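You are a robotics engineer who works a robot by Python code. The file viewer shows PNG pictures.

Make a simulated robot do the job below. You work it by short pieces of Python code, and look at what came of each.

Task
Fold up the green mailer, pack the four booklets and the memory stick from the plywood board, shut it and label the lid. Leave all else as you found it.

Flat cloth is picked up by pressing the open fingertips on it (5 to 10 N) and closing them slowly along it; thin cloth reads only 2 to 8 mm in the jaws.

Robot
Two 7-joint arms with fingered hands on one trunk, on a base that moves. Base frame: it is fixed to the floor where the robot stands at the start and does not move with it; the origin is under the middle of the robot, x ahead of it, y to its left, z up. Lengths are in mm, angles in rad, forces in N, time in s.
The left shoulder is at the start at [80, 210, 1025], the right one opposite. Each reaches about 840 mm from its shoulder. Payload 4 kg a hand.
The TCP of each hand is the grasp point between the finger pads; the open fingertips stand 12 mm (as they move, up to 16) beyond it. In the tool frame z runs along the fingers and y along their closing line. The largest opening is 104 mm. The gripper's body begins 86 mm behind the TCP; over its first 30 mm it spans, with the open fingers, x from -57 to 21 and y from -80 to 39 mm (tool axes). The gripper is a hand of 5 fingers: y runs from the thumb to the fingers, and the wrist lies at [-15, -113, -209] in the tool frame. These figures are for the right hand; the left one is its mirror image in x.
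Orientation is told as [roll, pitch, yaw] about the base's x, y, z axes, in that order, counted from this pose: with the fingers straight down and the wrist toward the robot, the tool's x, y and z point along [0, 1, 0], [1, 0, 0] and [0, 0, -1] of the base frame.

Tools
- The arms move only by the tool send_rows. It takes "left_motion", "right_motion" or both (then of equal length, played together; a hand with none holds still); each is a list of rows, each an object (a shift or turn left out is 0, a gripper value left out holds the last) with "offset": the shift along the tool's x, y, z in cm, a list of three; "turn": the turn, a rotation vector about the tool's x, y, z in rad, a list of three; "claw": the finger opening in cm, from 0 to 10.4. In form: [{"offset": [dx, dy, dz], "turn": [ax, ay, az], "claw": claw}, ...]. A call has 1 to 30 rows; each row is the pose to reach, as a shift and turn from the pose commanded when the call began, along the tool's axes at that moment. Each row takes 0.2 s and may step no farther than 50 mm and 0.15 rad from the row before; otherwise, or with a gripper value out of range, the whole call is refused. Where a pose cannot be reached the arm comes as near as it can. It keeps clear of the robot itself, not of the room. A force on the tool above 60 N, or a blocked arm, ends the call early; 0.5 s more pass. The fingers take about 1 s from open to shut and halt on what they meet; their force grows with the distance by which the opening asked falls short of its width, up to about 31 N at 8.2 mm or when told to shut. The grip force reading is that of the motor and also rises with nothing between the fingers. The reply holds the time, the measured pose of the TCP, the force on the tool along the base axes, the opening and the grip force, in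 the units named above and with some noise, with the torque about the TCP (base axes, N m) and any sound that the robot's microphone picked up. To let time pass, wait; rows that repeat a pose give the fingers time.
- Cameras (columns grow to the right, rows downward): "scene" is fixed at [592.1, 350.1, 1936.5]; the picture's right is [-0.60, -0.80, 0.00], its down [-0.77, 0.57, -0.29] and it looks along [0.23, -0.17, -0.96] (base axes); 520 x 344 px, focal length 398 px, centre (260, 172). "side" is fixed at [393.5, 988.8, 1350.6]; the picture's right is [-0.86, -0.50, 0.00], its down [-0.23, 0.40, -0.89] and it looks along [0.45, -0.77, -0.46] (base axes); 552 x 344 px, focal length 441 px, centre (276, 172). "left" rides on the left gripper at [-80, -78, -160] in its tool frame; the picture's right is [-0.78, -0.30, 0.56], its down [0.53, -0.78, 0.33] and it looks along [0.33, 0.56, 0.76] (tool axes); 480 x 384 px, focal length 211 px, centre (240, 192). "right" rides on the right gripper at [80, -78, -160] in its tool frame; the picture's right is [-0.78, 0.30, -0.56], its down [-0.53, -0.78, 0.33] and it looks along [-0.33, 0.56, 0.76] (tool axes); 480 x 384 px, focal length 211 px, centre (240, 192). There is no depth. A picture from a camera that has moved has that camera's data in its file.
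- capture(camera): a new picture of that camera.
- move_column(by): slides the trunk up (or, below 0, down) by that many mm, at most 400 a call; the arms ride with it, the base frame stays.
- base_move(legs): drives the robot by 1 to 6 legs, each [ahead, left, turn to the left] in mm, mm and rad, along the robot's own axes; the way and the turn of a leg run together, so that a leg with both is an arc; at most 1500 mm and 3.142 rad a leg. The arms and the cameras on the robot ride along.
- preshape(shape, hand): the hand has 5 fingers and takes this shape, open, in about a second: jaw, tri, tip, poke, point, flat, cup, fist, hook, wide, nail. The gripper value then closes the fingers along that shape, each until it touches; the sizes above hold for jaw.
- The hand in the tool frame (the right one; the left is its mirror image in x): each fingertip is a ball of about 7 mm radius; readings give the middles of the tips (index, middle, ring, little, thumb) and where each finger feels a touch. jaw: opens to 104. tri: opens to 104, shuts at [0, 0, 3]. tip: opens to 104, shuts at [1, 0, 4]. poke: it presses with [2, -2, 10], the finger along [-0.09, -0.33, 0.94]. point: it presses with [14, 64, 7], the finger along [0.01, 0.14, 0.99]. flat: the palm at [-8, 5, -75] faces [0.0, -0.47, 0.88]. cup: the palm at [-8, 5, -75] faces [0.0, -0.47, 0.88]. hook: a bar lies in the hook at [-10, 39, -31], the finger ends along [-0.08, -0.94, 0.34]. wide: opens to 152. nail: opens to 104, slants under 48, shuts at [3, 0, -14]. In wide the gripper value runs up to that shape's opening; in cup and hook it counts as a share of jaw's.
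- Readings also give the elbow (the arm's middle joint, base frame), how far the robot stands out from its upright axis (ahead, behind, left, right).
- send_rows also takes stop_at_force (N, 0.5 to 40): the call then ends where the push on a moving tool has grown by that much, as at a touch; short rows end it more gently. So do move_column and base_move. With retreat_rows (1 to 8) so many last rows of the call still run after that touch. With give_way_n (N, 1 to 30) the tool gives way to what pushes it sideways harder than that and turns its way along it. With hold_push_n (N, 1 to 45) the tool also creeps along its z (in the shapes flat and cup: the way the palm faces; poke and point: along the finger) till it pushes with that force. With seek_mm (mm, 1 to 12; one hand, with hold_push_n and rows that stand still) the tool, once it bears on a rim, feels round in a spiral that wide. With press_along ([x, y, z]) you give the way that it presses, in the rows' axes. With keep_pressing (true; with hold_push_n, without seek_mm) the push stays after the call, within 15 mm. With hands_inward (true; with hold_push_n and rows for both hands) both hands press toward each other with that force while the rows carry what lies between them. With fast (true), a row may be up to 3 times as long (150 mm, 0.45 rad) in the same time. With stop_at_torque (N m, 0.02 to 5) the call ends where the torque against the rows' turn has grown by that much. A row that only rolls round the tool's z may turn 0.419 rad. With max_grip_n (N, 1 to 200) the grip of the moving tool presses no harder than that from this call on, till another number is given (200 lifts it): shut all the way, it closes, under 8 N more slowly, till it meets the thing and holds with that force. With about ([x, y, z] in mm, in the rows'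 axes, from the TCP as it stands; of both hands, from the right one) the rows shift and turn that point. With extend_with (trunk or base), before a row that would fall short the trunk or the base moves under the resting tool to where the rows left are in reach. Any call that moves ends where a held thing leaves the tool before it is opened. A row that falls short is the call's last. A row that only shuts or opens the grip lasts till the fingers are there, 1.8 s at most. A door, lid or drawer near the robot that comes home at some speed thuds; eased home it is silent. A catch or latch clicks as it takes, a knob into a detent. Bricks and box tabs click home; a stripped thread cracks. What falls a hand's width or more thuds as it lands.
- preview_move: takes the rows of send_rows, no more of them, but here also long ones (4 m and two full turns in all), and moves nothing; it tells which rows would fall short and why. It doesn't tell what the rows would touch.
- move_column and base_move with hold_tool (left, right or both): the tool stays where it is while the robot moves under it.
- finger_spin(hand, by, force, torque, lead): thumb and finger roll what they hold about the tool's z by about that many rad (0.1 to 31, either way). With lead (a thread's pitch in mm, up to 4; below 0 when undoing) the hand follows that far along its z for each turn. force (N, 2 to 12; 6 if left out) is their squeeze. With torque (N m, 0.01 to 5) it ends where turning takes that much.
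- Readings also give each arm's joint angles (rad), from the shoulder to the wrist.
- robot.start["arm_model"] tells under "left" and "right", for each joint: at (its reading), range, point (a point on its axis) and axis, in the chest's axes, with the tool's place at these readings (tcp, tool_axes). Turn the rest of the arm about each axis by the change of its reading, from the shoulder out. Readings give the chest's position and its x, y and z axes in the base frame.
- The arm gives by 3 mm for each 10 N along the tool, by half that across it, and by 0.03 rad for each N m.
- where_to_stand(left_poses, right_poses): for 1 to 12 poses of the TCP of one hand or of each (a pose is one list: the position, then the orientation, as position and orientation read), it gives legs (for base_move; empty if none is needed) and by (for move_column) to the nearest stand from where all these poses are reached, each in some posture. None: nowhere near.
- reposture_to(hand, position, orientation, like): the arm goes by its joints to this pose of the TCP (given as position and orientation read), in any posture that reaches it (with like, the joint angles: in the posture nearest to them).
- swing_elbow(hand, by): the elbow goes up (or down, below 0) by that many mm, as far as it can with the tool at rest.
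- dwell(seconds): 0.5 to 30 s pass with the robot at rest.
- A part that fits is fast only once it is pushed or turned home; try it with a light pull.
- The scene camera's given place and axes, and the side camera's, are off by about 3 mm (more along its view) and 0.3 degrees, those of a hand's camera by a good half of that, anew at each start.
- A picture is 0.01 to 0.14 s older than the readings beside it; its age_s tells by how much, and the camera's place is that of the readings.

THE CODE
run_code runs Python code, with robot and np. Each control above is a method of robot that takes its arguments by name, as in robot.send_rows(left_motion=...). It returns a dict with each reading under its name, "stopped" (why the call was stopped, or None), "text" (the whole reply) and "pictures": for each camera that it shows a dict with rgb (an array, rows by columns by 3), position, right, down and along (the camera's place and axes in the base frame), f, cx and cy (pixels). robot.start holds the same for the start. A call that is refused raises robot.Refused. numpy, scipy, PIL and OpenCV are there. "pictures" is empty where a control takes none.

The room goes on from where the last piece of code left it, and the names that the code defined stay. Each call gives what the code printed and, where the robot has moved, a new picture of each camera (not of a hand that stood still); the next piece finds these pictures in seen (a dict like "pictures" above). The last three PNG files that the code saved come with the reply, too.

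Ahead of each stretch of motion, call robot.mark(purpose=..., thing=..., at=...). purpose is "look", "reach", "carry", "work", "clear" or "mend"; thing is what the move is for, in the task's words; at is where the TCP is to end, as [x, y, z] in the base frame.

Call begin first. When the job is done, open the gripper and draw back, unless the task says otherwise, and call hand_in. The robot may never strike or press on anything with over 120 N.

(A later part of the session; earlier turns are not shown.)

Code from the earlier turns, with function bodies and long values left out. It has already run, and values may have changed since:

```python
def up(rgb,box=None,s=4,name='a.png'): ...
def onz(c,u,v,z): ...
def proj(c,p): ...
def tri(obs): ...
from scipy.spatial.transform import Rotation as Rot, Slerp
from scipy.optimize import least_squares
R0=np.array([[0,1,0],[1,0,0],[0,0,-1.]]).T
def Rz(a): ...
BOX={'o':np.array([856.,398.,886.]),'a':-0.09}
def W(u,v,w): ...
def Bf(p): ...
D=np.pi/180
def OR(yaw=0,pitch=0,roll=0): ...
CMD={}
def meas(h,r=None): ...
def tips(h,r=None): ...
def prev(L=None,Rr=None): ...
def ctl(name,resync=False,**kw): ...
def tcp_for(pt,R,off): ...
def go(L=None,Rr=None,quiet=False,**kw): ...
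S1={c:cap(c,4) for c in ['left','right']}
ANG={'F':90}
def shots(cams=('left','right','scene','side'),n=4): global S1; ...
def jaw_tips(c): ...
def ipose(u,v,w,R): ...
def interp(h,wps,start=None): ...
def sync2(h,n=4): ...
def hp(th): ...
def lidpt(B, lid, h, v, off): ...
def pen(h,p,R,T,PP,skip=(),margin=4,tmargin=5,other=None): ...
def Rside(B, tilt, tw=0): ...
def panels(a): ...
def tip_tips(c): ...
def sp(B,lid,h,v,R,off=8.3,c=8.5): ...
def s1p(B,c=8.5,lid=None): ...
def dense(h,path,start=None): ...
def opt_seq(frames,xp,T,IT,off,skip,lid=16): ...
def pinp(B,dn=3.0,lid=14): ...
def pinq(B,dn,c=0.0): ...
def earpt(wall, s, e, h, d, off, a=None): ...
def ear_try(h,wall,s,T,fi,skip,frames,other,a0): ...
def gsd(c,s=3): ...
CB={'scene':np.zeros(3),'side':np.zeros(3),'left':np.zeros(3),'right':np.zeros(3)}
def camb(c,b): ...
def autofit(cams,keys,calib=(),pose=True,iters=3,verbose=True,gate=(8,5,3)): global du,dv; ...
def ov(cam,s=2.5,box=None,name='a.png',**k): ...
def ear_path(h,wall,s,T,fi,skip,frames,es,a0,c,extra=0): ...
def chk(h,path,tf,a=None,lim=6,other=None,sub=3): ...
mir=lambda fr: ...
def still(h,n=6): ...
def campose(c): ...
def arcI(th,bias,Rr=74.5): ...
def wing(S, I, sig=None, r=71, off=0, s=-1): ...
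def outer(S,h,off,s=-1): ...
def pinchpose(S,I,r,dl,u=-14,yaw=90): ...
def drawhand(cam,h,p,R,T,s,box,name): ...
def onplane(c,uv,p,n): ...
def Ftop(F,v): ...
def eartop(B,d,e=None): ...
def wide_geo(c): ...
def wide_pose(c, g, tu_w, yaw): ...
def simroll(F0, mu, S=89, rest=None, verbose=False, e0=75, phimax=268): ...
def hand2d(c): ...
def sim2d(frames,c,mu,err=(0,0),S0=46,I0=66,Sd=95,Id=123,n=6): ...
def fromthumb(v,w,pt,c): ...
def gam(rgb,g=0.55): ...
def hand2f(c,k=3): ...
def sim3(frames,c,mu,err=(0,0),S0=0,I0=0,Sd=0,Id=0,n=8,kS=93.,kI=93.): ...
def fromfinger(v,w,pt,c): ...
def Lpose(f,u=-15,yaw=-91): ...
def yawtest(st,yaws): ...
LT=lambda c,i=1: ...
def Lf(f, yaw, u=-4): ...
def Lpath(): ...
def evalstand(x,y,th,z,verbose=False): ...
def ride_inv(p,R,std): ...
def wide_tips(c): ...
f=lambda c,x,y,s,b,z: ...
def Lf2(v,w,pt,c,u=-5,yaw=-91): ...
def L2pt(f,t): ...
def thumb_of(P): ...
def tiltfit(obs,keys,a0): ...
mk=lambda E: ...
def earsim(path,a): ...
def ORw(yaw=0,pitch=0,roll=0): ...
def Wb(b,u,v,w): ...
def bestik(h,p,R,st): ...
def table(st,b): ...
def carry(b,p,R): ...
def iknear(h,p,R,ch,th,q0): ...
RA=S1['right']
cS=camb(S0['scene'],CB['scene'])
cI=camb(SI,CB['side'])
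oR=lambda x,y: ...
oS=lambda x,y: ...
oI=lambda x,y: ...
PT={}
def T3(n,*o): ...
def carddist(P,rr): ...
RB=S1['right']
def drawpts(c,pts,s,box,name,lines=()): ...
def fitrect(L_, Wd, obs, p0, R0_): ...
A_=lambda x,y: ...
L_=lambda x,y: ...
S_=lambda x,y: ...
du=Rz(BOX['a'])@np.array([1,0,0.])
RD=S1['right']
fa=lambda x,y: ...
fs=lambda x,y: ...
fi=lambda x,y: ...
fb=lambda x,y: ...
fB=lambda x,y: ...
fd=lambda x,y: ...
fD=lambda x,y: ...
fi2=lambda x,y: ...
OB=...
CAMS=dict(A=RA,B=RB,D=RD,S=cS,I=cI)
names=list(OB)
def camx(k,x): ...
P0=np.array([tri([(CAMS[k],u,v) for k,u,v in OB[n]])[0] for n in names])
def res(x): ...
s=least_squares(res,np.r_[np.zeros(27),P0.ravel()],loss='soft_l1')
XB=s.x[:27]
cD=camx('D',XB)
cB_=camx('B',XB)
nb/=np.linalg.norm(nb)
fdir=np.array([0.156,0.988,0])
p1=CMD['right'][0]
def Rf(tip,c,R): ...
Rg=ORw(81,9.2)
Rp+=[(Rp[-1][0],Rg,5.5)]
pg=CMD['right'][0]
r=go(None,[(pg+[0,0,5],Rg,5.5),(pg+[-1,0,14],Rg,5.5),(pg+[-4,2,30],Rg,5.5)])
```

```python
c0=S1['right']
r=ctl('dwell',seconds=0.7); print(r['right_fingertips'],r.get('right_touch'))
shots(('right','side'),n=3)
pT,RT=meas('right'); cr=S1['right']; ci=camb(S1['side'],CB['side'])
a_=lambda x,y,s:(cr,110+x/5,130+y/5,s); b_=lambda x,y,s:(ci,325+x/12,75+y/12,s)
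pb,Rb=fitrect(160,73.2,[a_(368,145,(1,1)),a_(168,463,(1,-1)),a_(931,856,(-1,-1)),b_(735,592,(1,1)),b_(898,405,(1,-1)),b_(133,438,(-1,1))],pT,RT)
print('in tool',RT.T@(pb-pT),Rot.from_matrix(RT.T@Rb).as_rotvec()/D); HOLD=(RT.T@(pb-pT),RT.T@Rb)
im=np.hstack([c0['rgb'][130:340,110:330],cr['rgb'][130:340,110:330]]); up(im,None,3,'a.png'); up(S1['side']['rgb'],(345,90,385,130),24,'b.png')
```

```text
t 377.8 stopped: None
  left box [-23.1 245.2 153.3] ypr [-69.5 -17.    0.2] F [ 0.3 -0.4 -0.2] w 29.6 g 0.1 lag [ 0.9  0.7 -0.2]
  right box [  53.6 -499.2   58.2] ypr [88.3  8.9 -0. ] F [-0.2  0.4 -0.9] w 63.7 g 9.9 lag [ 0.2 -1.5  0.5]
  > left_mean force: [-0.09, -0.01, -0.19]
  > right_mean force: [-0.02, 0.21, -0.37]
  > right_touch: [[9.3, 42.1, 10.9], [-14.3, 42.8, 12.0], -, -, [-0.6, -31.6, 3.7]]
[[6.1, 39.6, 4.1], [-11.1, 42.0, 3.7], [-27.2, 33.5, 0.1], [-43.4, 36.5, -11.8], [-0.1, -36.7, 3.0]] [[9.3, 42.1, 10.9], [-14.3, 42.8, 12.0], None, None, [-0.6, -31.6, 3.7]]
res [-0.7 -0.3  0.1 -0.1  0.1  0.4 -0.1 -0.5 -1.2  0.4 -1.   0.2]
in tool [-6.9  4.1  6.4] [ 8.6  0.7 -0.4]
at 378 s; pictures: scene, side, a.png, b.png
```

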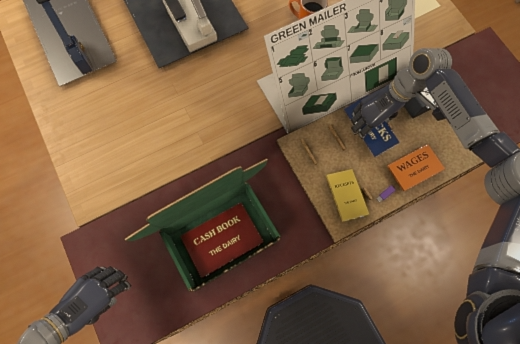

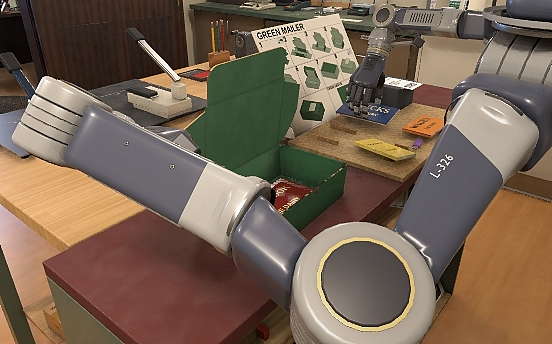

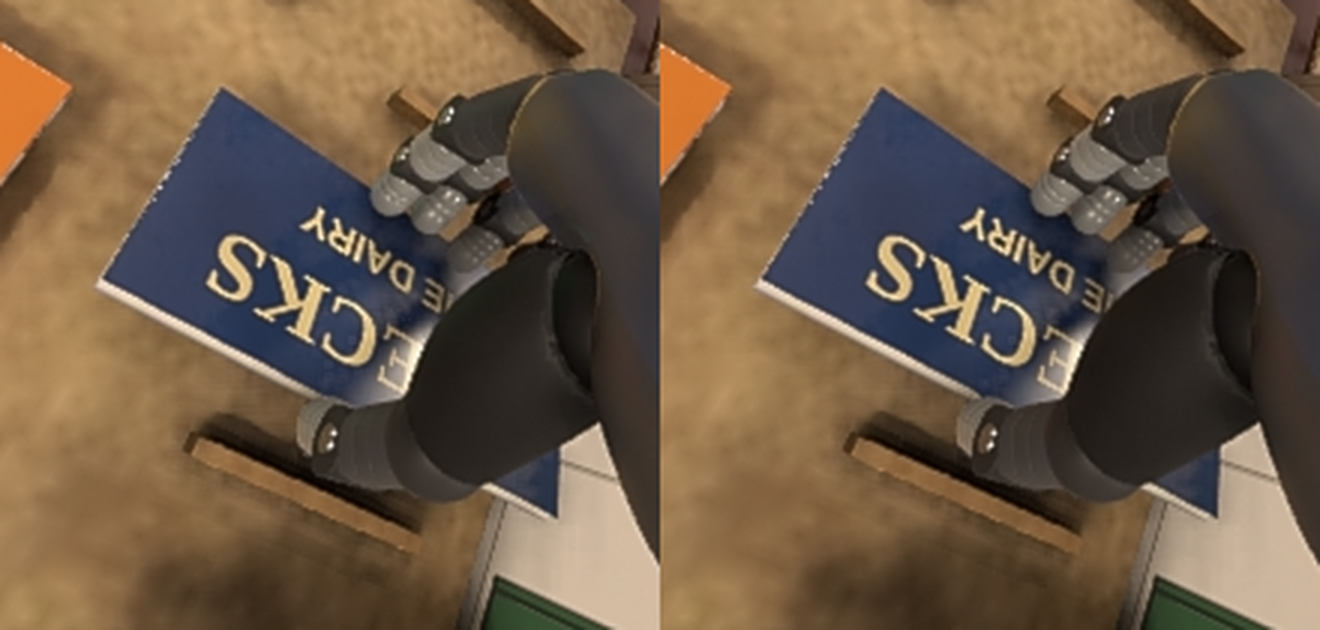

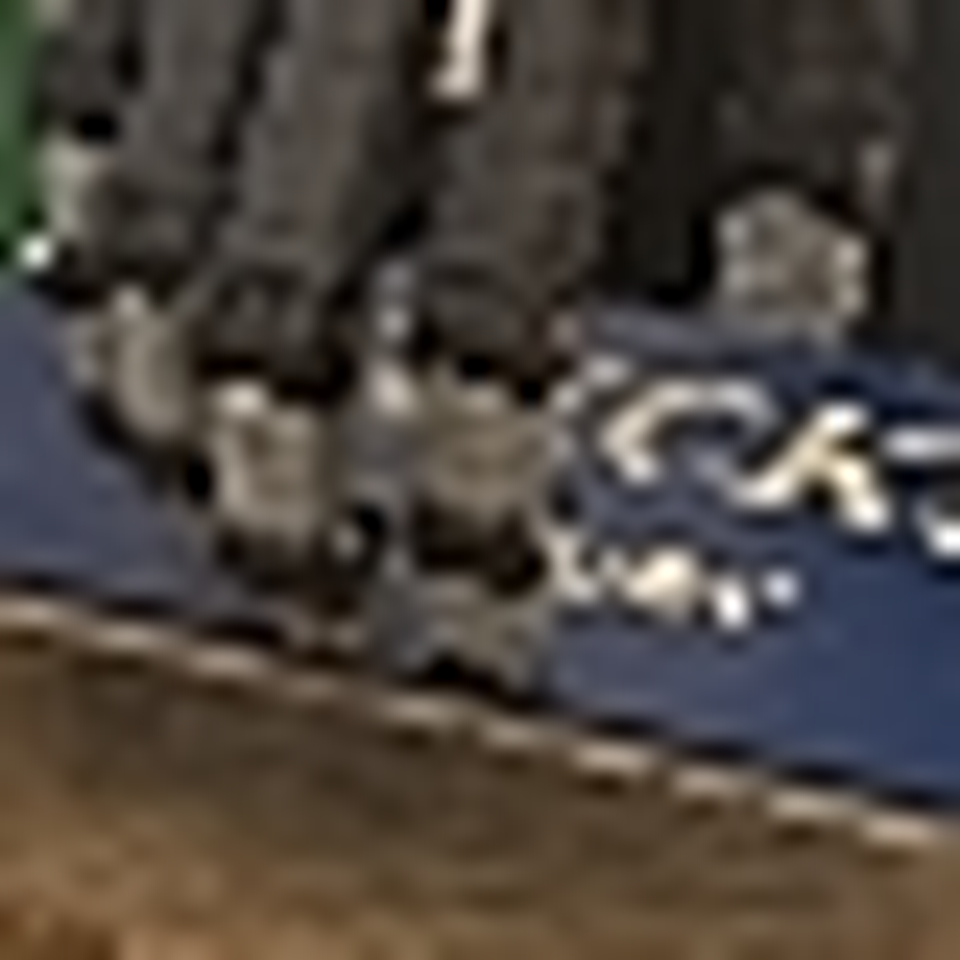

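```python
def place_pose(hold,uvw,yaw=0):
    Rbk=OR(yaw,0,0); R=Rbk@hold[1].T; return W(*uvw)-R@hold[0],R
pe,Re=place_pose(HOLD,(-5,0,20.0),0.5); e=Bf(pe); print(e,Rot.from_matrix(Rz(-BOX['a'])@Re@R0.T).as_euler('ZYX')/D)
wp=[(48,-490,76,85,8),(38,-465,96,78,7),(24,-428,110,70,5.5),(10,-386,118,62,4),(-4,-342,122,54,2.5),(-14,-298,124,46,1),(-22,-254,125,38,-0.5),(-27,-210,125,30,-2),(-29,-166,125,23,-3.5),(-28,-122,124,16,-5),(-25,-80,121,10,-6.3),(-20,-42,114,5,-7.5),(-15,-12,100,2,-8.3)]
Rp=[(W(u,v,w),OR(y,p,0),5.5) for u,v,w,y,p in wp]+[(pe+[0,0,54],Re,5.5),(pe+[0,0,30],Re,5.5),(pe+[0,0,14],Re,5.5),(pe+[0,0,8],Re,5.5)]
print(chk('right',Rp,lambda c:jaw_tips(6.8),ANG,15))
Rp=dense('right',Rp); print(len(Rp))
r=go(None,Rp); print(r.get('right_touch'))
shots(('right','left'),n=2)
up(gam(S1['right']['rgb'],0.8),None,2.5,'a.png'); up(gam(S1['left']['rgb'],0.8),(200,30,380,230),4,'b.png')
```

```text
[-10.    7.   25.6] [ 0.2 -8.6 -0.7]
{'th1/F': (2, 16), 'th2/F': (5, 16), 'th3/F': (9, 15), 'th3/base': (15, 16)}
17
t 382.5 stopped: None
  right box [-11.3   8.3  33.2] ypr [-0.1 -8.9 -0.7] F [ 0.   0.4 -1. ] w 63.8 g 10.0 lag [ 1.3 -1.3  0.4]
  > right_touch: [[9.8, 42.8, 12.7], [-15.1, 43.2, 11.4], -, -, [0.2, -32.1, 4.1]]
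  > right joints allow a turn about the tool's z of: [1.745, -1.222]
[[9.8, 42.8, 12.7], [-15.1, 43.2, 11.4], None, None, [0.2, -32.1, 4.1]]
at 383 s; pictures: scene, right, side, a.png, b.png
```

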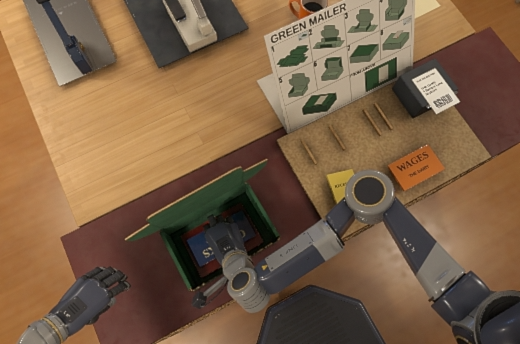

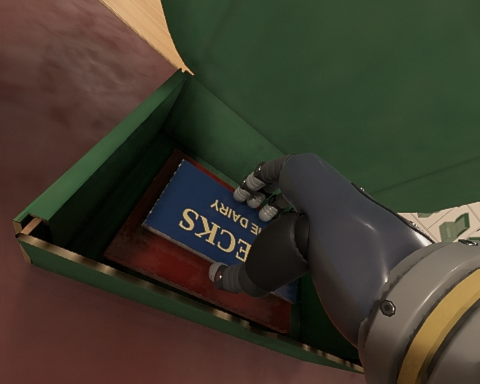

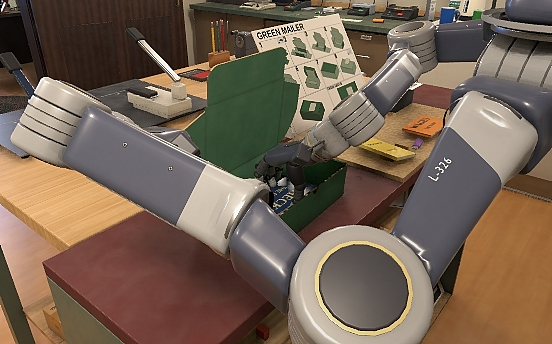

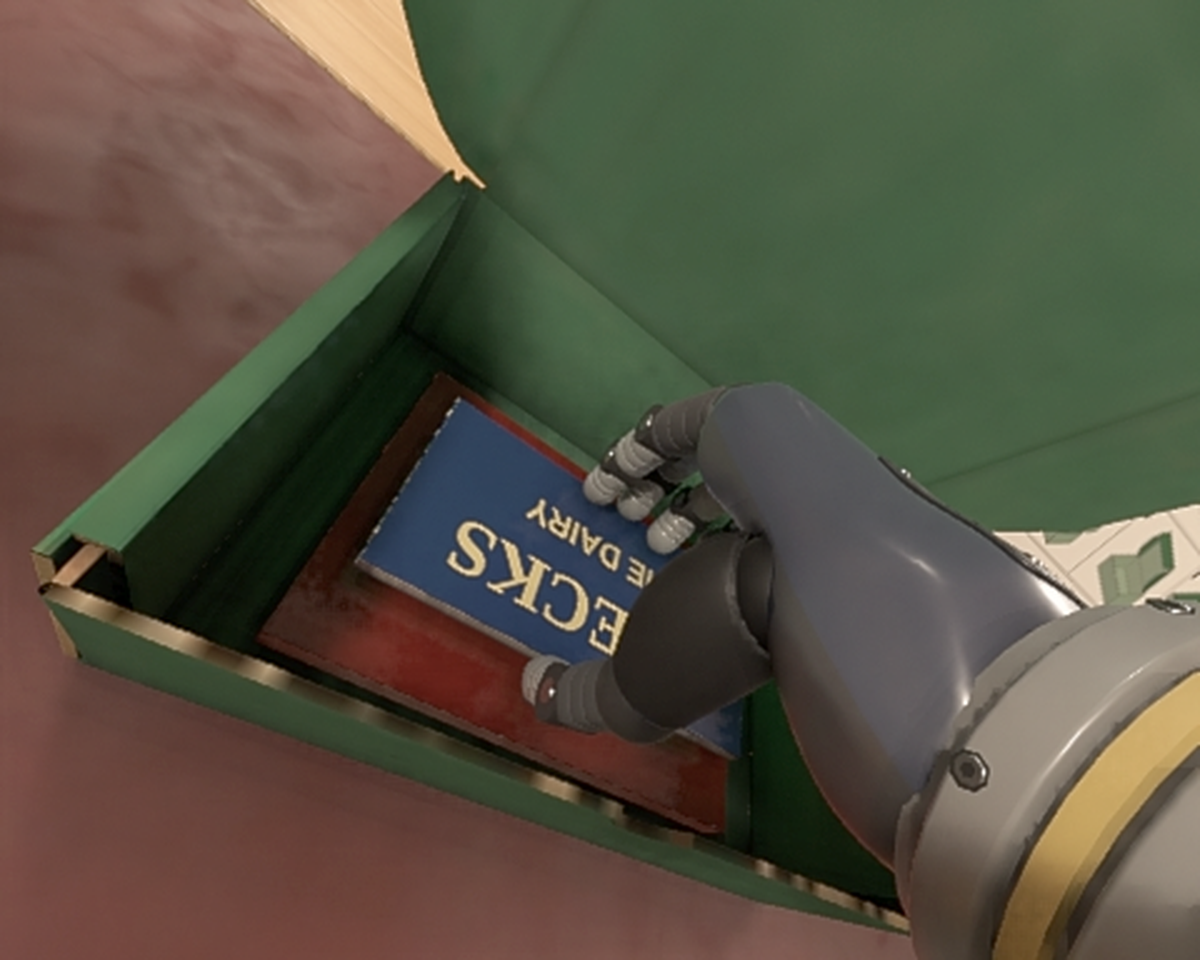

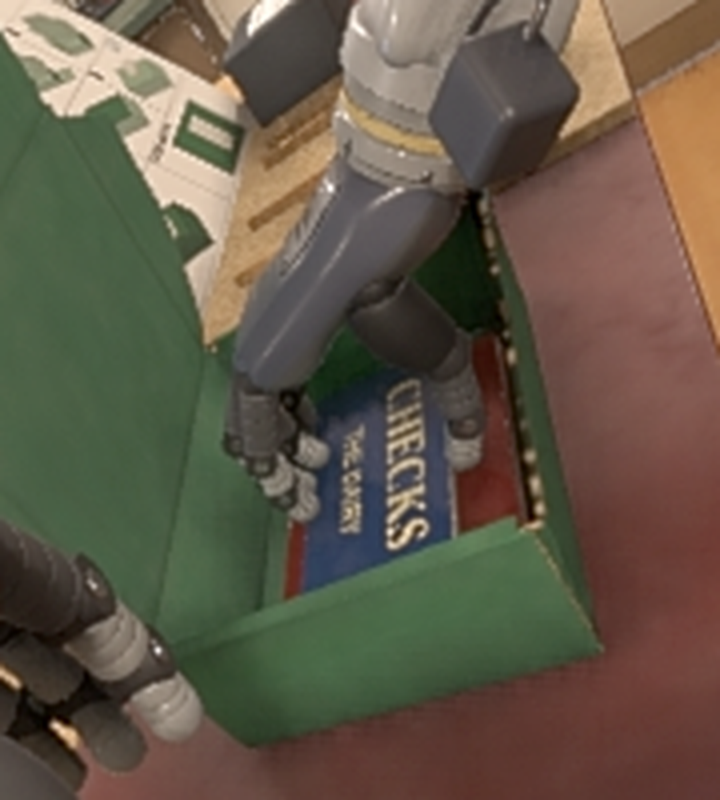

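```python
r=go(None,[(pe+du*3+[0,0,z],Re,5.5) for z in (4,1.5,-1,-3)],stop_at_force=2.5); print(r.get('right_touch'))
p0,Ra=CMD['right']
robot.mark(purpose='clear',thing='blue booklet',at=W(-12,-5,98).round().tolist())
r=go(None,[(p0+du*2,Ra,7.6),(p0+du*3+[0,0,10],OR(0,-7,0),7.8),(p0+du*3+[0,0,40],OR(0,-3,0),8.0),(W(-12,-5,98),OR(0,0,0),8.6)])
shots(('right','left','scene'),n=3)
up(gam(S1['right']['rgb'],0.8),None,2.5,'a.png')
oc=(PT['oNL']+PT['oFR'])/2; print(oc,Bf(oc))
```

```text
t 383.5 stopped: stopped in row 3 (right hand): the force on the tool changed by as much as was asked; the commanded pose now lies on the row's line, as far along as the tool got
  right box [-9.6  9.3 30.8] ypr [ 0.1 -8.8 -0.7] F [-0.6 -0.9 -0.3] w 63.4 g 9.8 lag [0.2 0.3 0.1]
  > right_touch: [[9.7, 42.3, 11.1], [-15.2, 42.8, 12.1], -, -, [-0.2, -32.0, 4.1]]
  > right joints allow a turn about the tool's z of: [1.745, -1.222]
  > stopped in row 3 (right hand): the force on the tool changed by as much as was asked; the commanded pose now lies on the row's line, as far along as the tool got
[[9.7, 42.3, 11.1], [-15.2, 42.8, 12.1], None, None, [-0.2, -32.0, 4.1]]
t 384.9 stopped: None
  right box [-11.6  -5.1  96.8] ypr [-0.2  0.2  0.1] F [-0.1 -0.1  0.1] w 87.5 g 0.2 lag [-0.4  0.1  1.2]
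  > right joints allow a turn about the tool's z of: [1.571, -2.793]
[ 603.5 -182.3  911.3] [ -96.8 -543.4   30.3]
at 385 s; pictures: scene, right, side, a.png
```

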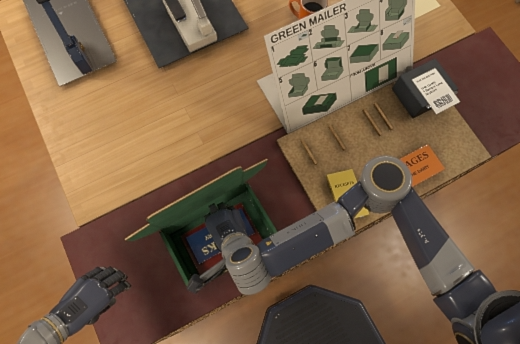

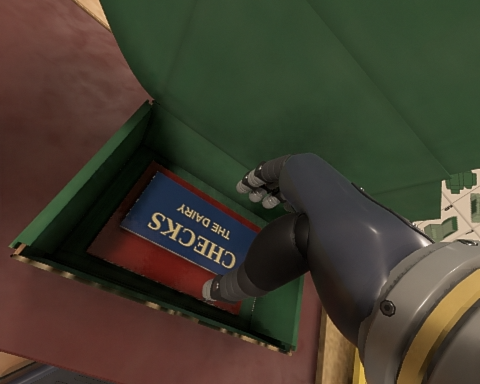

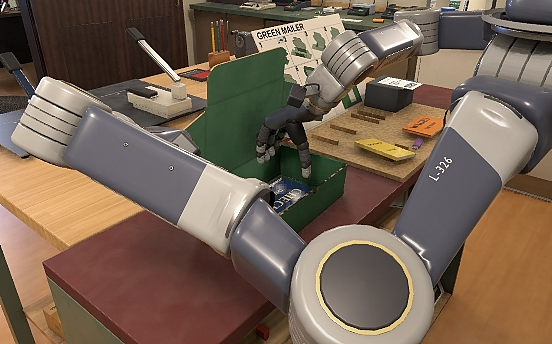

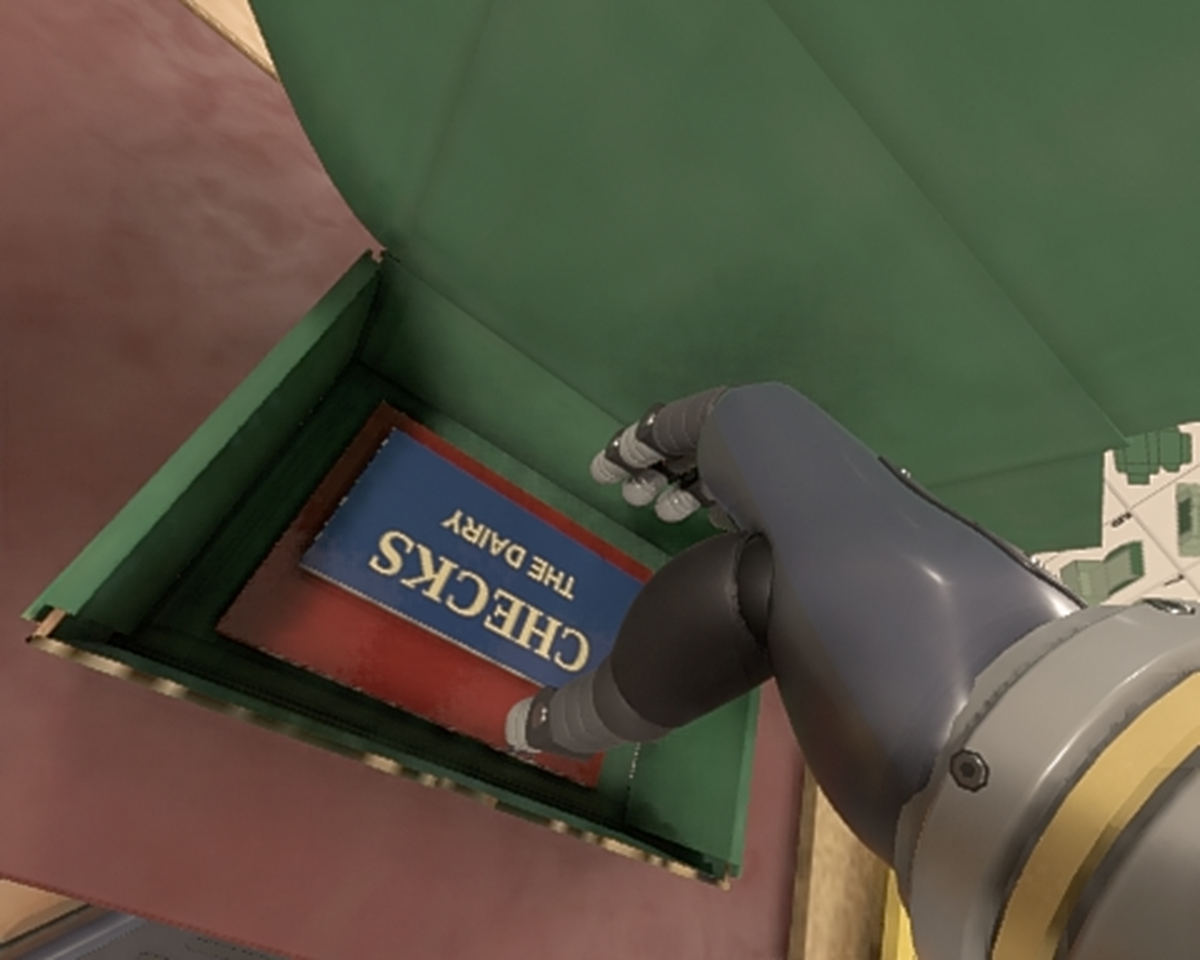

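```python
def rc(c):
    c=dict(c); M=np.array([c['right'],c['down'],c['along']]).T; c['position']=c['position']+M@XB[:3]; M=M@Rot.from_rotvec(XB[3:6]*D).as_matrix(); c['right'],c['down'],c['along']=M.T; return c
cr=rc(S1['right'])
for w in (12,15,18,21,24):
    a=[Bf(onz(cr,x/2.5,y/2.5,881+w)) for x,y in [(387,402),(217,626),(598,785)]]; b=[Bf(onz(cr,x/2.5,y/2.5,881+w)) for x,y in [(393,428),(301,563)]]
    print(w,'red',np.linalg.norm(a[0]-a[1]).round(1),np.linalg.norm(a[2]-a[1]).round(1),((a[0]+a[2])/2)[:2],'blue',np.linalg.norm(b[0]-b[1]).round(1),((b[0]+b[1])/2)[:2])
S1['rightC']=cr; CB['rightC']=np.zeros(3)
print([Bf(onz(cr,x/2.5,y/2.5,881+74)) for x,y in [(28,640),(728,884),(383,250)]],[Bf(onz(cr,x/2.5,y/2.5,883.4)) for x,y in [(360,360),(130,632),(628,805)]])
Rg=ORw(-9); pg=oc+Rg[:,0]*5; pg[2]=911
eb=Bf(pg); print(eb)
Rp=[(W(u,v,w),OR(-1.6*min(1,-v/400),0,0),c) for u,v,w,c in [(-20,-45,106,9),(-28,-90,108,9.4),(-35,-136,106,9.6),(-43,-182,103,9.6),(-50,-228,99,9.6),(-57,-274,95,9.6),(-64,-320,91,9.6),(-71,-366,87,9.6),(-78,-412,83,9.6),(-85,-458,78,9.6),(-92,-502,70,9.6),(-96,-530,58,9.6)]]+[(pg+[0,0,14],Rg,9.6)]
Rp=dense('right',Rp); r=prev(None,Rp+[(pg,Rg,9.6)])
```

```text
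12 red 119.9 181.3 [-5.7  1.1] blue 76.0 [ 4.6 81.4]
15 red 118.4 179.1 [-6.8  2. ] blue 75.1 [ 3.4 81.4]
18 red 117.0 176.9 [-7.8  2.9] blue 74.2 [ 2.3 81.3]
21 red 115.5 174.7 [-8.8  3.8] blue 73.3 [ 1.1 81.2]
24 red 114.1 172.5 [-9.8  4.7] blue 72.3 [-0.  81.2]
[array([-91. , 119.9,  74. ]), array([ -84.7, -119.3,   74. ]), array([ 76.9, 123.3,  74. ])] [array([ 71.1, 114.1,   2.4]), array([-78.5, 114.8,   2.4]), array([ -66.6, -116.7,    2.4])]
[ -96.7 -538.4   30. ]
every row is in reach
right fingertips at the last pose, as now bent (base frame): [[656.0, -181.0, 906.0], [655.0, -198.0, 906.0], [651.0, -213.0, 910.0], [650.0, -229.0, 926.0], [556.0, -171.0, 907.0]]
at 385 s; pictures: scene, side
```

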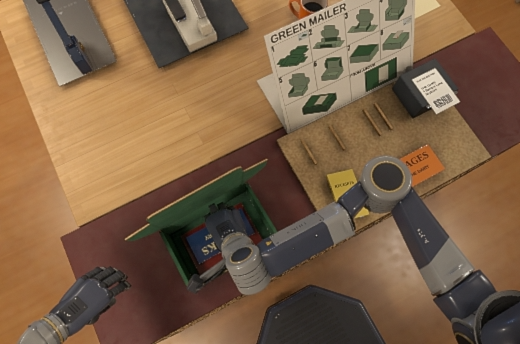

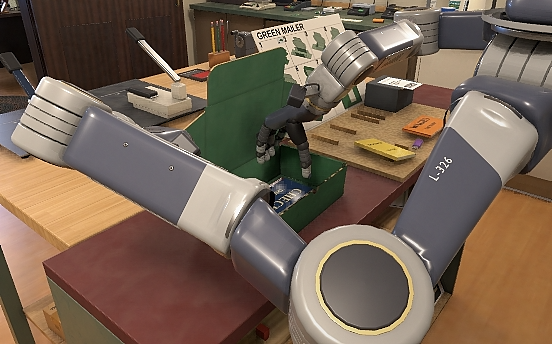

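```python
robot.mark(purpose='reach',thing='orange booklet',at=pg.round().tolist())
r=go(None,Rp); print(tips('right'),r['right_joint angles'])
shots(('right','scene','left','side'),n=3)
autofit(['left','scene','side'],['B','lid'],(),1,gate=(8,5,3))
PT['oNR']=PT['oNL']+PT['oFR']-PT['oFL']
drawpts(rc(S1['right']),list(tips('right')),3.5,(100,90,400,384),'a.png',[[PT[k] for k in ('oNL','oFL','oFR','oNR')]])
ov('scene',5,(120,150,300,300),'c.png')
```

```text
t 388.4 stopped: None
  right box [ -96.6 -541.9   42.7] ypr [-1.4  0.   0.2] F [-0.   0.3 -0.4] w 96.9 g 0.1 lag [-0.1  3.5  1.3]
  > right joints allow a turn about the tool's z of: [2.618, -3.142]
[[ 659.6 -183.7  919.6]
 [ 656.7 -200.5  919.9]
 [ 654.4 -215.7  923.8]
 [ 651.  -231.6  942.1]
 [ 547.3 -172.5  920.1]] [1.738, 1.548, -1.906, 1.89, 1.267, -0.628, 0.279]
[771.7 341.4 881. ] -0.1061 {'B': 87.7, 'lid': 10.0} {'left': 206, 'scene': 223, 'side': 147} med 0.73 {}
at 388 s; pictures: scene, right, side, a.png, c.png
```

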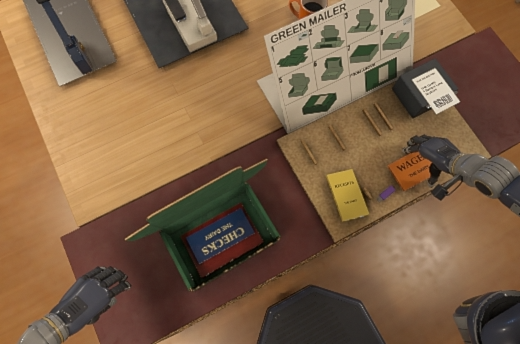

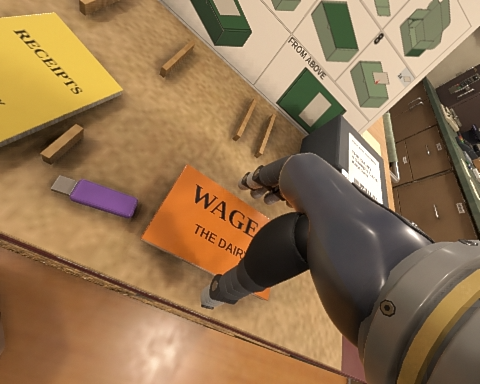

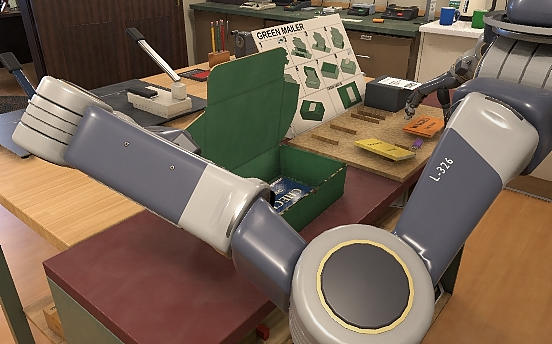

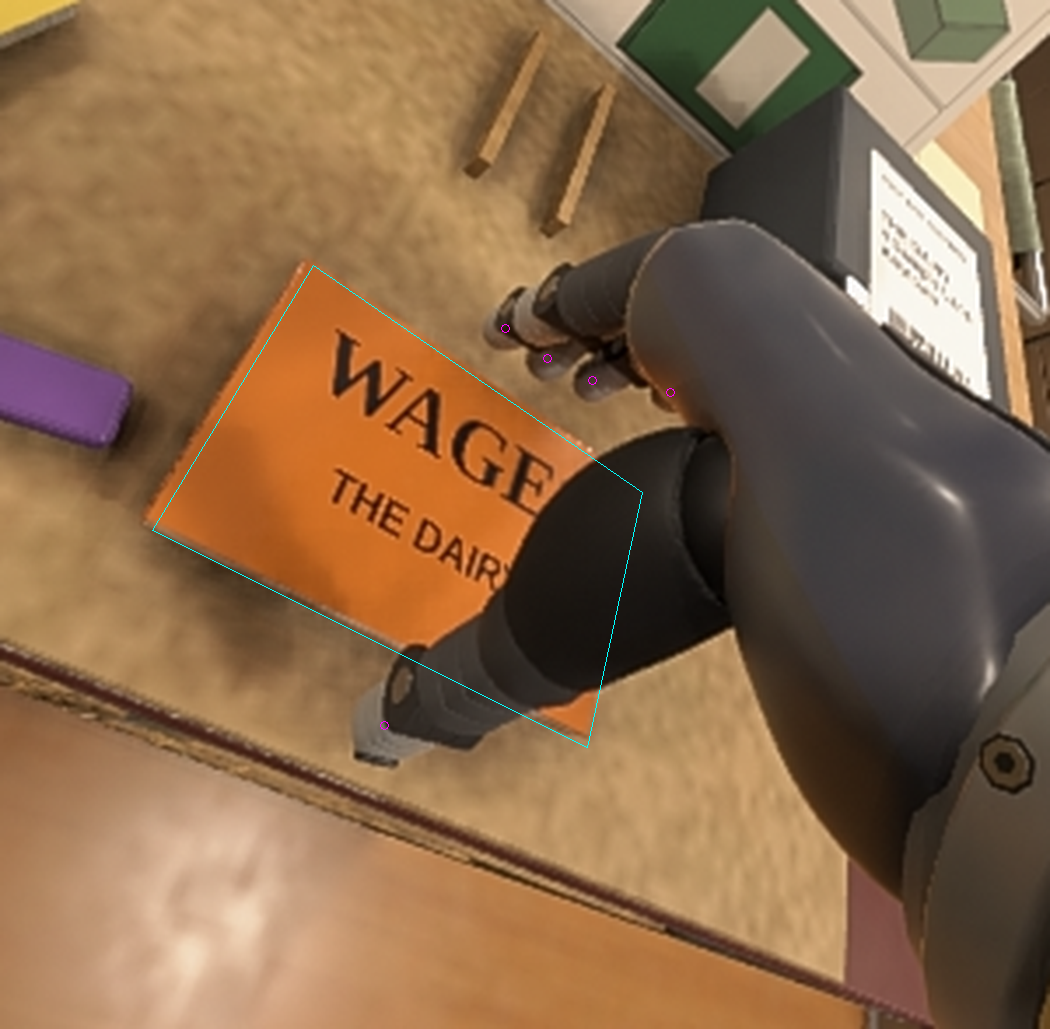

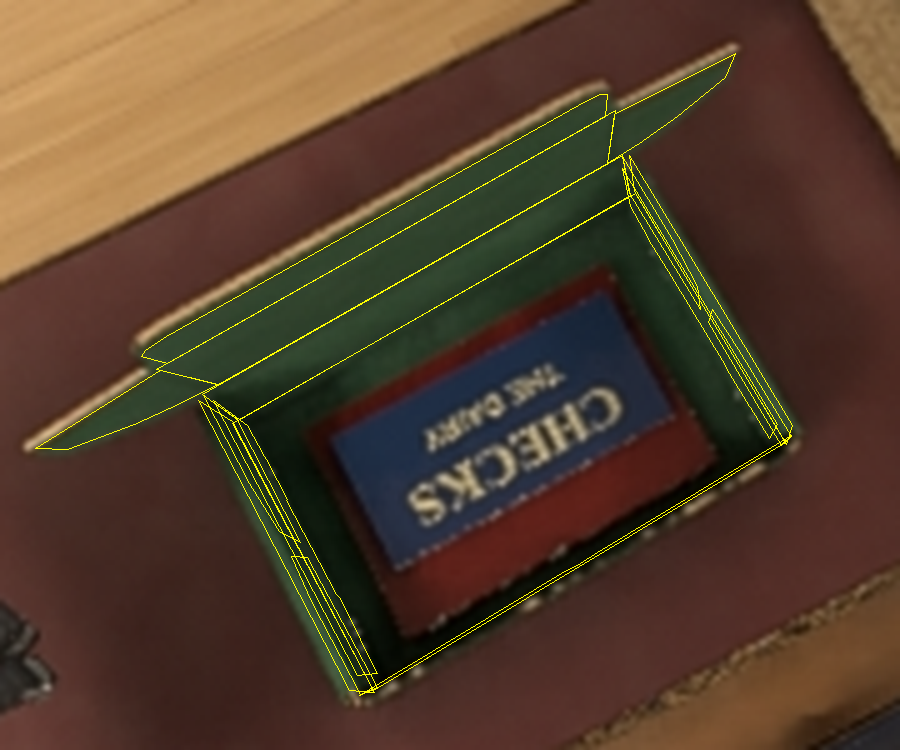

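```python
BOX['o']=W(-3,0,0); du=Rz(BOX['a'])@np.array([1,0,0.]); dv=Rz(BOX['a'])@np.array([0,1,0.]); RE=S1['right']
pg=pg+Rg[:,0]*4+[0.5,0,0.3]
r=go(None,[(pg+[0,0,4],Rg,9.4),(pg,Rg,8.9),(pg,Rg,6.5)],max_grip_n=10); print(r['right_position'],r['right_fingertips'],r.get('right_touch'))
robot.mark(purpose='carry',thing='orange booklet',at=W(2,5,28).round().tolist())
r=go(None,[(pg+[0,0,6],Rg,6.5),(pg+[1,4,20],Rg,6.5),(pg+[5,22,38],Rg,6.5)]); print(r.get('right_touch'),r['right_fingertips'])
shots(('right','side'),n=3)
up(S1['right']['rgb'],(110,130,330,340),5,'a.png'); up(S1['side']['rgb'],(380,85,460,145),12,'b.png')
```

```text
t 390.3 stopped: None
  right box [-106.7 -533.7   30. ] ypr [-2.7  0.   0.2] F [ 0.4 -0.7 -0.1] w 80.8 g 10.1 lag [-1.2  4.2  0.3]
  > right_touch: [[5.5, 41.4, 3.9], [-11.0, 40.3, 3.5], [-28.0, 38.9, -0.2], -, [0.4, -39.4, 2.4]]
  > right joints allow a turn about the tool's z of: [2.618, -3.142]
[606.1, -177.7, 911.0] [[5.3, 44.6, 4.8], [-10.8, 44.8, 4.4], [-28.0, 45.2, -0.2], [-42.0, 41.9, -11.5], [0.3, -45.4, 4.0]] [[5.5, 41.4, 3.9], [-11.0, 40.3, 3.5], [-28.0, 38.9, -0.2], None, [0.4, -39.4, 2.4]]
t 391.5 stopped: None
  right box [-104.2 -507.6   66.7] ypr [-2.7  0.   0.1] F [-0.4  0.3 -0.9] w 78.9 g 10.3 lag [-1.   0.5  1.6]
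  > right_touch: [[6.0, 39.7, 3.3], [-10.8, 39.6, 3.9], [-27.3, 39.1, 0.2], -, [0.3, -39.6, 3.7]]
  > right joints allow a turn about the tool's z of: [2.443, -3.316]
[[6.0, 39.7, 3.3], [-10.8, 39.6, 3.9], [-27.3, 39.1, 0.2], None, [0.3, -39.6, 3.7]] [[5.3, 44.6, 4.8], [-10.8, 44.8, 4.4], [-28.0, 45.2, -0.2], [-42.3, 42.9, -12.6], [-0.7, -45.8, 4.1]]
at 391 s; pictures: scene, right, side, a.png, b.png
```

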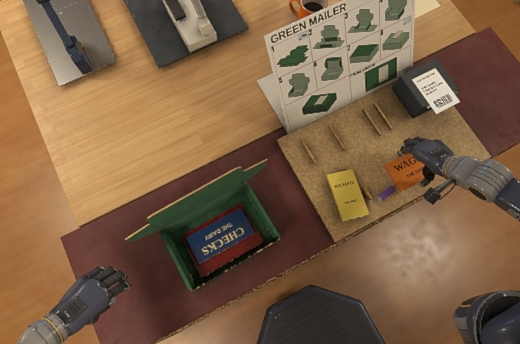

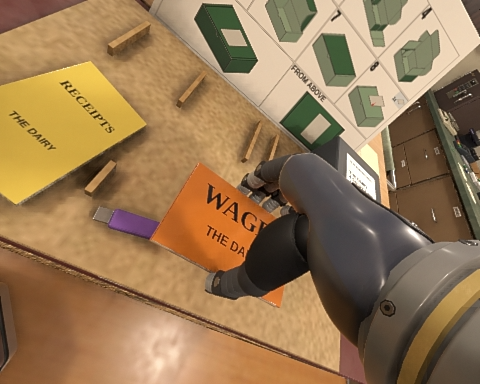

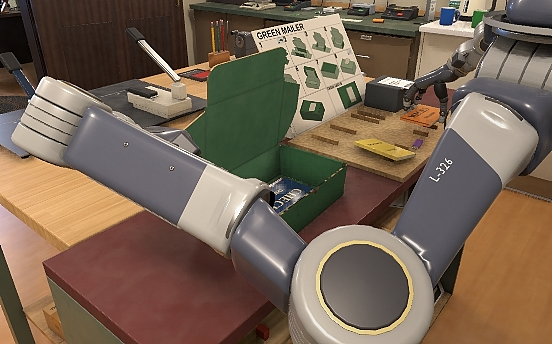

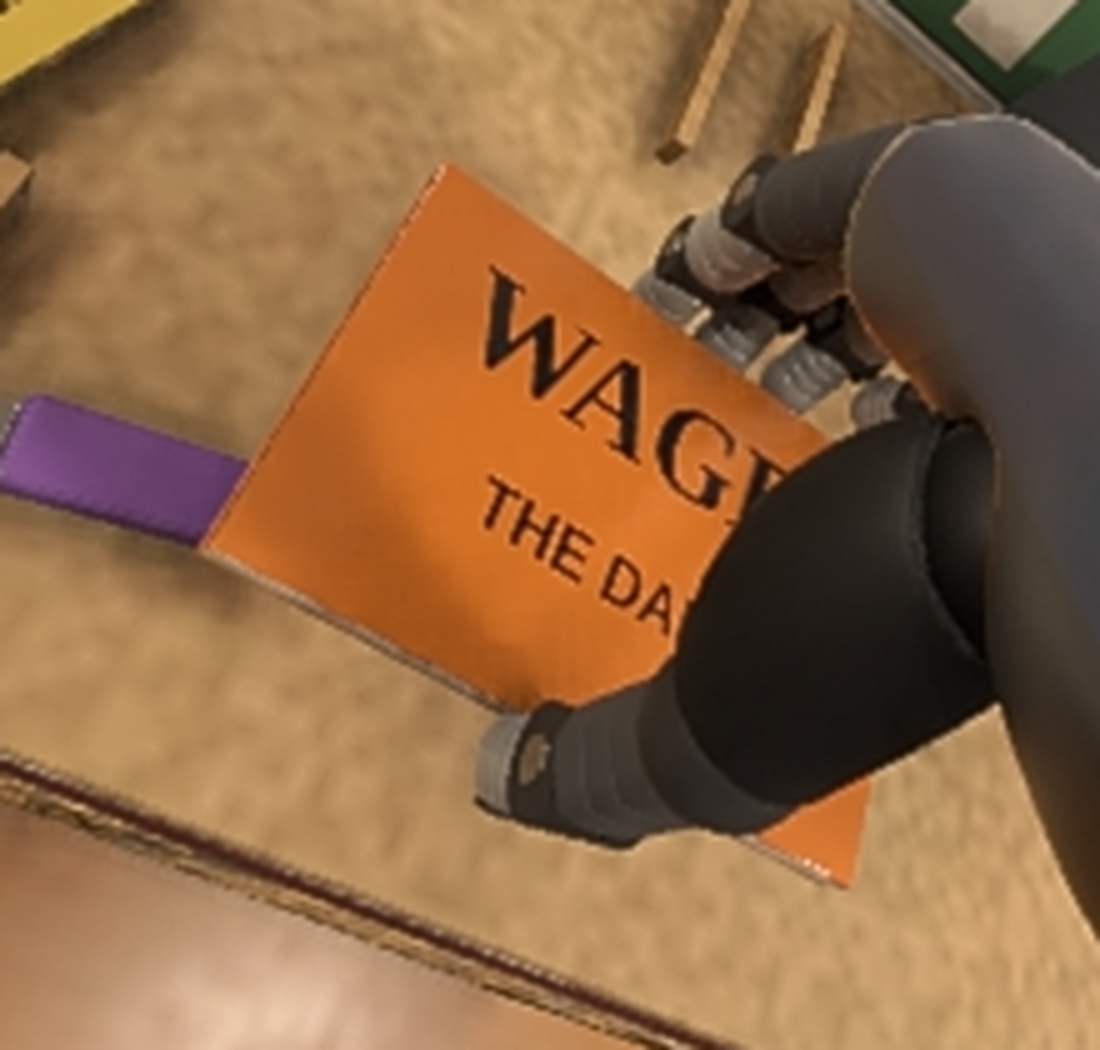

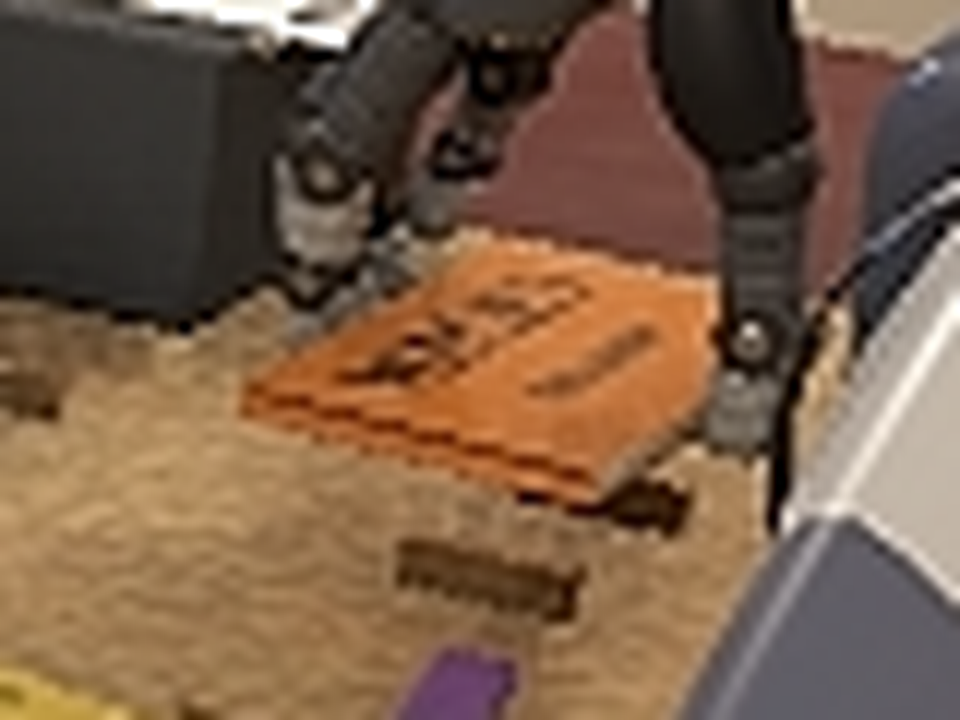

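```python
pT,RT=meas('right'); cr=rc(S1['right']); ci=camb(S1['side'],CB['side']); RF=S1['right']
a_=lambda x,y,s:(cr,110+x/5,130+y/5,s); b_=lambda x,y,s:(ci,380+x/12,85+y/12,s)
pb,Rb=fitrect(130,79.8,[a_(449,162,(1,1)),a_(203,548,(1,-1)),a_(852,887,(-1,-1)),b_(243,385,(1,1)),b_(600,470,(1,-1)),b_(478,238,(-1,1))],pT,RT)
HOLD=(RT.T@(pb-pT),RT.T@Rb); rv=Rot.from_matrix(HOLD[1]).as_rotvec()/D; print('in tool',HOLD[0],rv)
assert np.abs(rv).max()<4 and np.abs(HOLD[0]).max()<9
pe,Re=place_pose(HOLD,(4,0,29.5),-0.8); e=Bf(pe); print(e,Rot.from_matrix(Rz(-BOX['a'])@Re@R0.T).as_euler('ZYX')/D)
wp=[(-98,-468,82),(-89,-424,94),(-79,-379,103),(-69,-334,109),(-59,-289,113),(-49,-244,115),(-39,-199,116),(-29,-154,115),(-20,-110,113),(-11,-68,110),(-4,-31,103),(2,-6,86)]
Rp=[(W(*q),Re,6.5) for q in wp]+[(pe+[0,0,32],Re,6.5),(pe+[0,0,14],Re,6.5),(pe+[0,0,7],Re,6.5)]
print(chk('right',Rp,lambda c:jaw_tips(7.9),ANG,12))
Rp=dense('right',Rp); r=go(None,Rp); print(r.get('right_touch'))
if not r['stopped']:
    r=go(None,[(pe+[0,0,z],Re,6.5) for z in (4,1.5,-1,-3,-5)],stop_at_force=2.5); print(r.get('right_touch'))
shots(('right','left'),n=2)
up(gam(S1['left']['rgb'],0.8),(200,30,380,230),4,'b.png')
```

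```text
res [-0.6 -1.3  0.6  0.6  0.1  0.5 -1.1 -0.  -1.1  0.4  0.3  0.4]
in tool [-5.2 -3.1 -1.9] [-0.6  0.9  1. ]
[ 7.1  5.2 27.5] [ 0.2  0.6 -0.9]
{'lit2/lid': (6, 12), 'lit1/lid': (6, 12), 'lit3/lid': (9, 12), 'ring2/lid': (9, 12), 'ring1/lid': (9, 12), 'mid2/lid': (9, 12), 'mid1/lid': (9, 12), 'idx2/lid': (10, 12), 'idx1/lid': (10, 12), 'lit2/B': (11, 13), 'lit3/B': (11, 13), 'ring2/B': (11, 14), 'ring3/B': (12, 13), 'ring1/B': (12, 14)}
t 395.6 stopped: None
  right box [ 7.6  4.4 35.3] ypr [ 0.1  0.7 -1. ] F [ 0.5 -0.3 -0.9] w 76.7 g 9.9 lag [-0.5  0.8 -0.8]
  > right_touch: [[5.7, 40.2, 4.2], [-11.2, 39.4, 3.8], [-28.0, 38.4, -0.5], -, [-0.8, -40.5, 2.9]]
  > right joints allow a turn about the tool's z of: [1.396, -2.443]
[[5.7, 40.2, 4.2], [-11.2, 39.4, 3.8], [-28.0, 38.4, -0.5], None, [-0.8, -40.5, 2.9]]
t 397.2 stopped: stopped in row 5 (right hand): the force on the tool changed by as much as was asked; the commanded pose now lies on the row's line, as far along as the tool got
  right box [ 8.5  4.6 26.1] ypr [ 0.1  0.7 -1. ] F [-0.4 -0.2  0. ] w 79.2 g 10.1 lag [0.1 0.1 0. ]
  > right_touch: [[6.0, 39.5, 4.9], [-11.3, 39.3, 4.5], [-28.4, 39.4, -0.3], -, [0.5, -39.5, 3.2]]
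  > right joints allow a turn about the tool's z of: [1.396, -2.443]
  > stopped in row 5 (right hand): the force on the tool changed by as much as was asked; the commanded pose now lies on the row's line, as far along as the tool got
[[6.0, 39.5, 4.9], [-11.3, 39.3, 4.5], [-28.4, 39.4, -0.3], None, [0.5, -39.5, 3.2]]
at 397 s; pictures: scene, right, side, b.png
```

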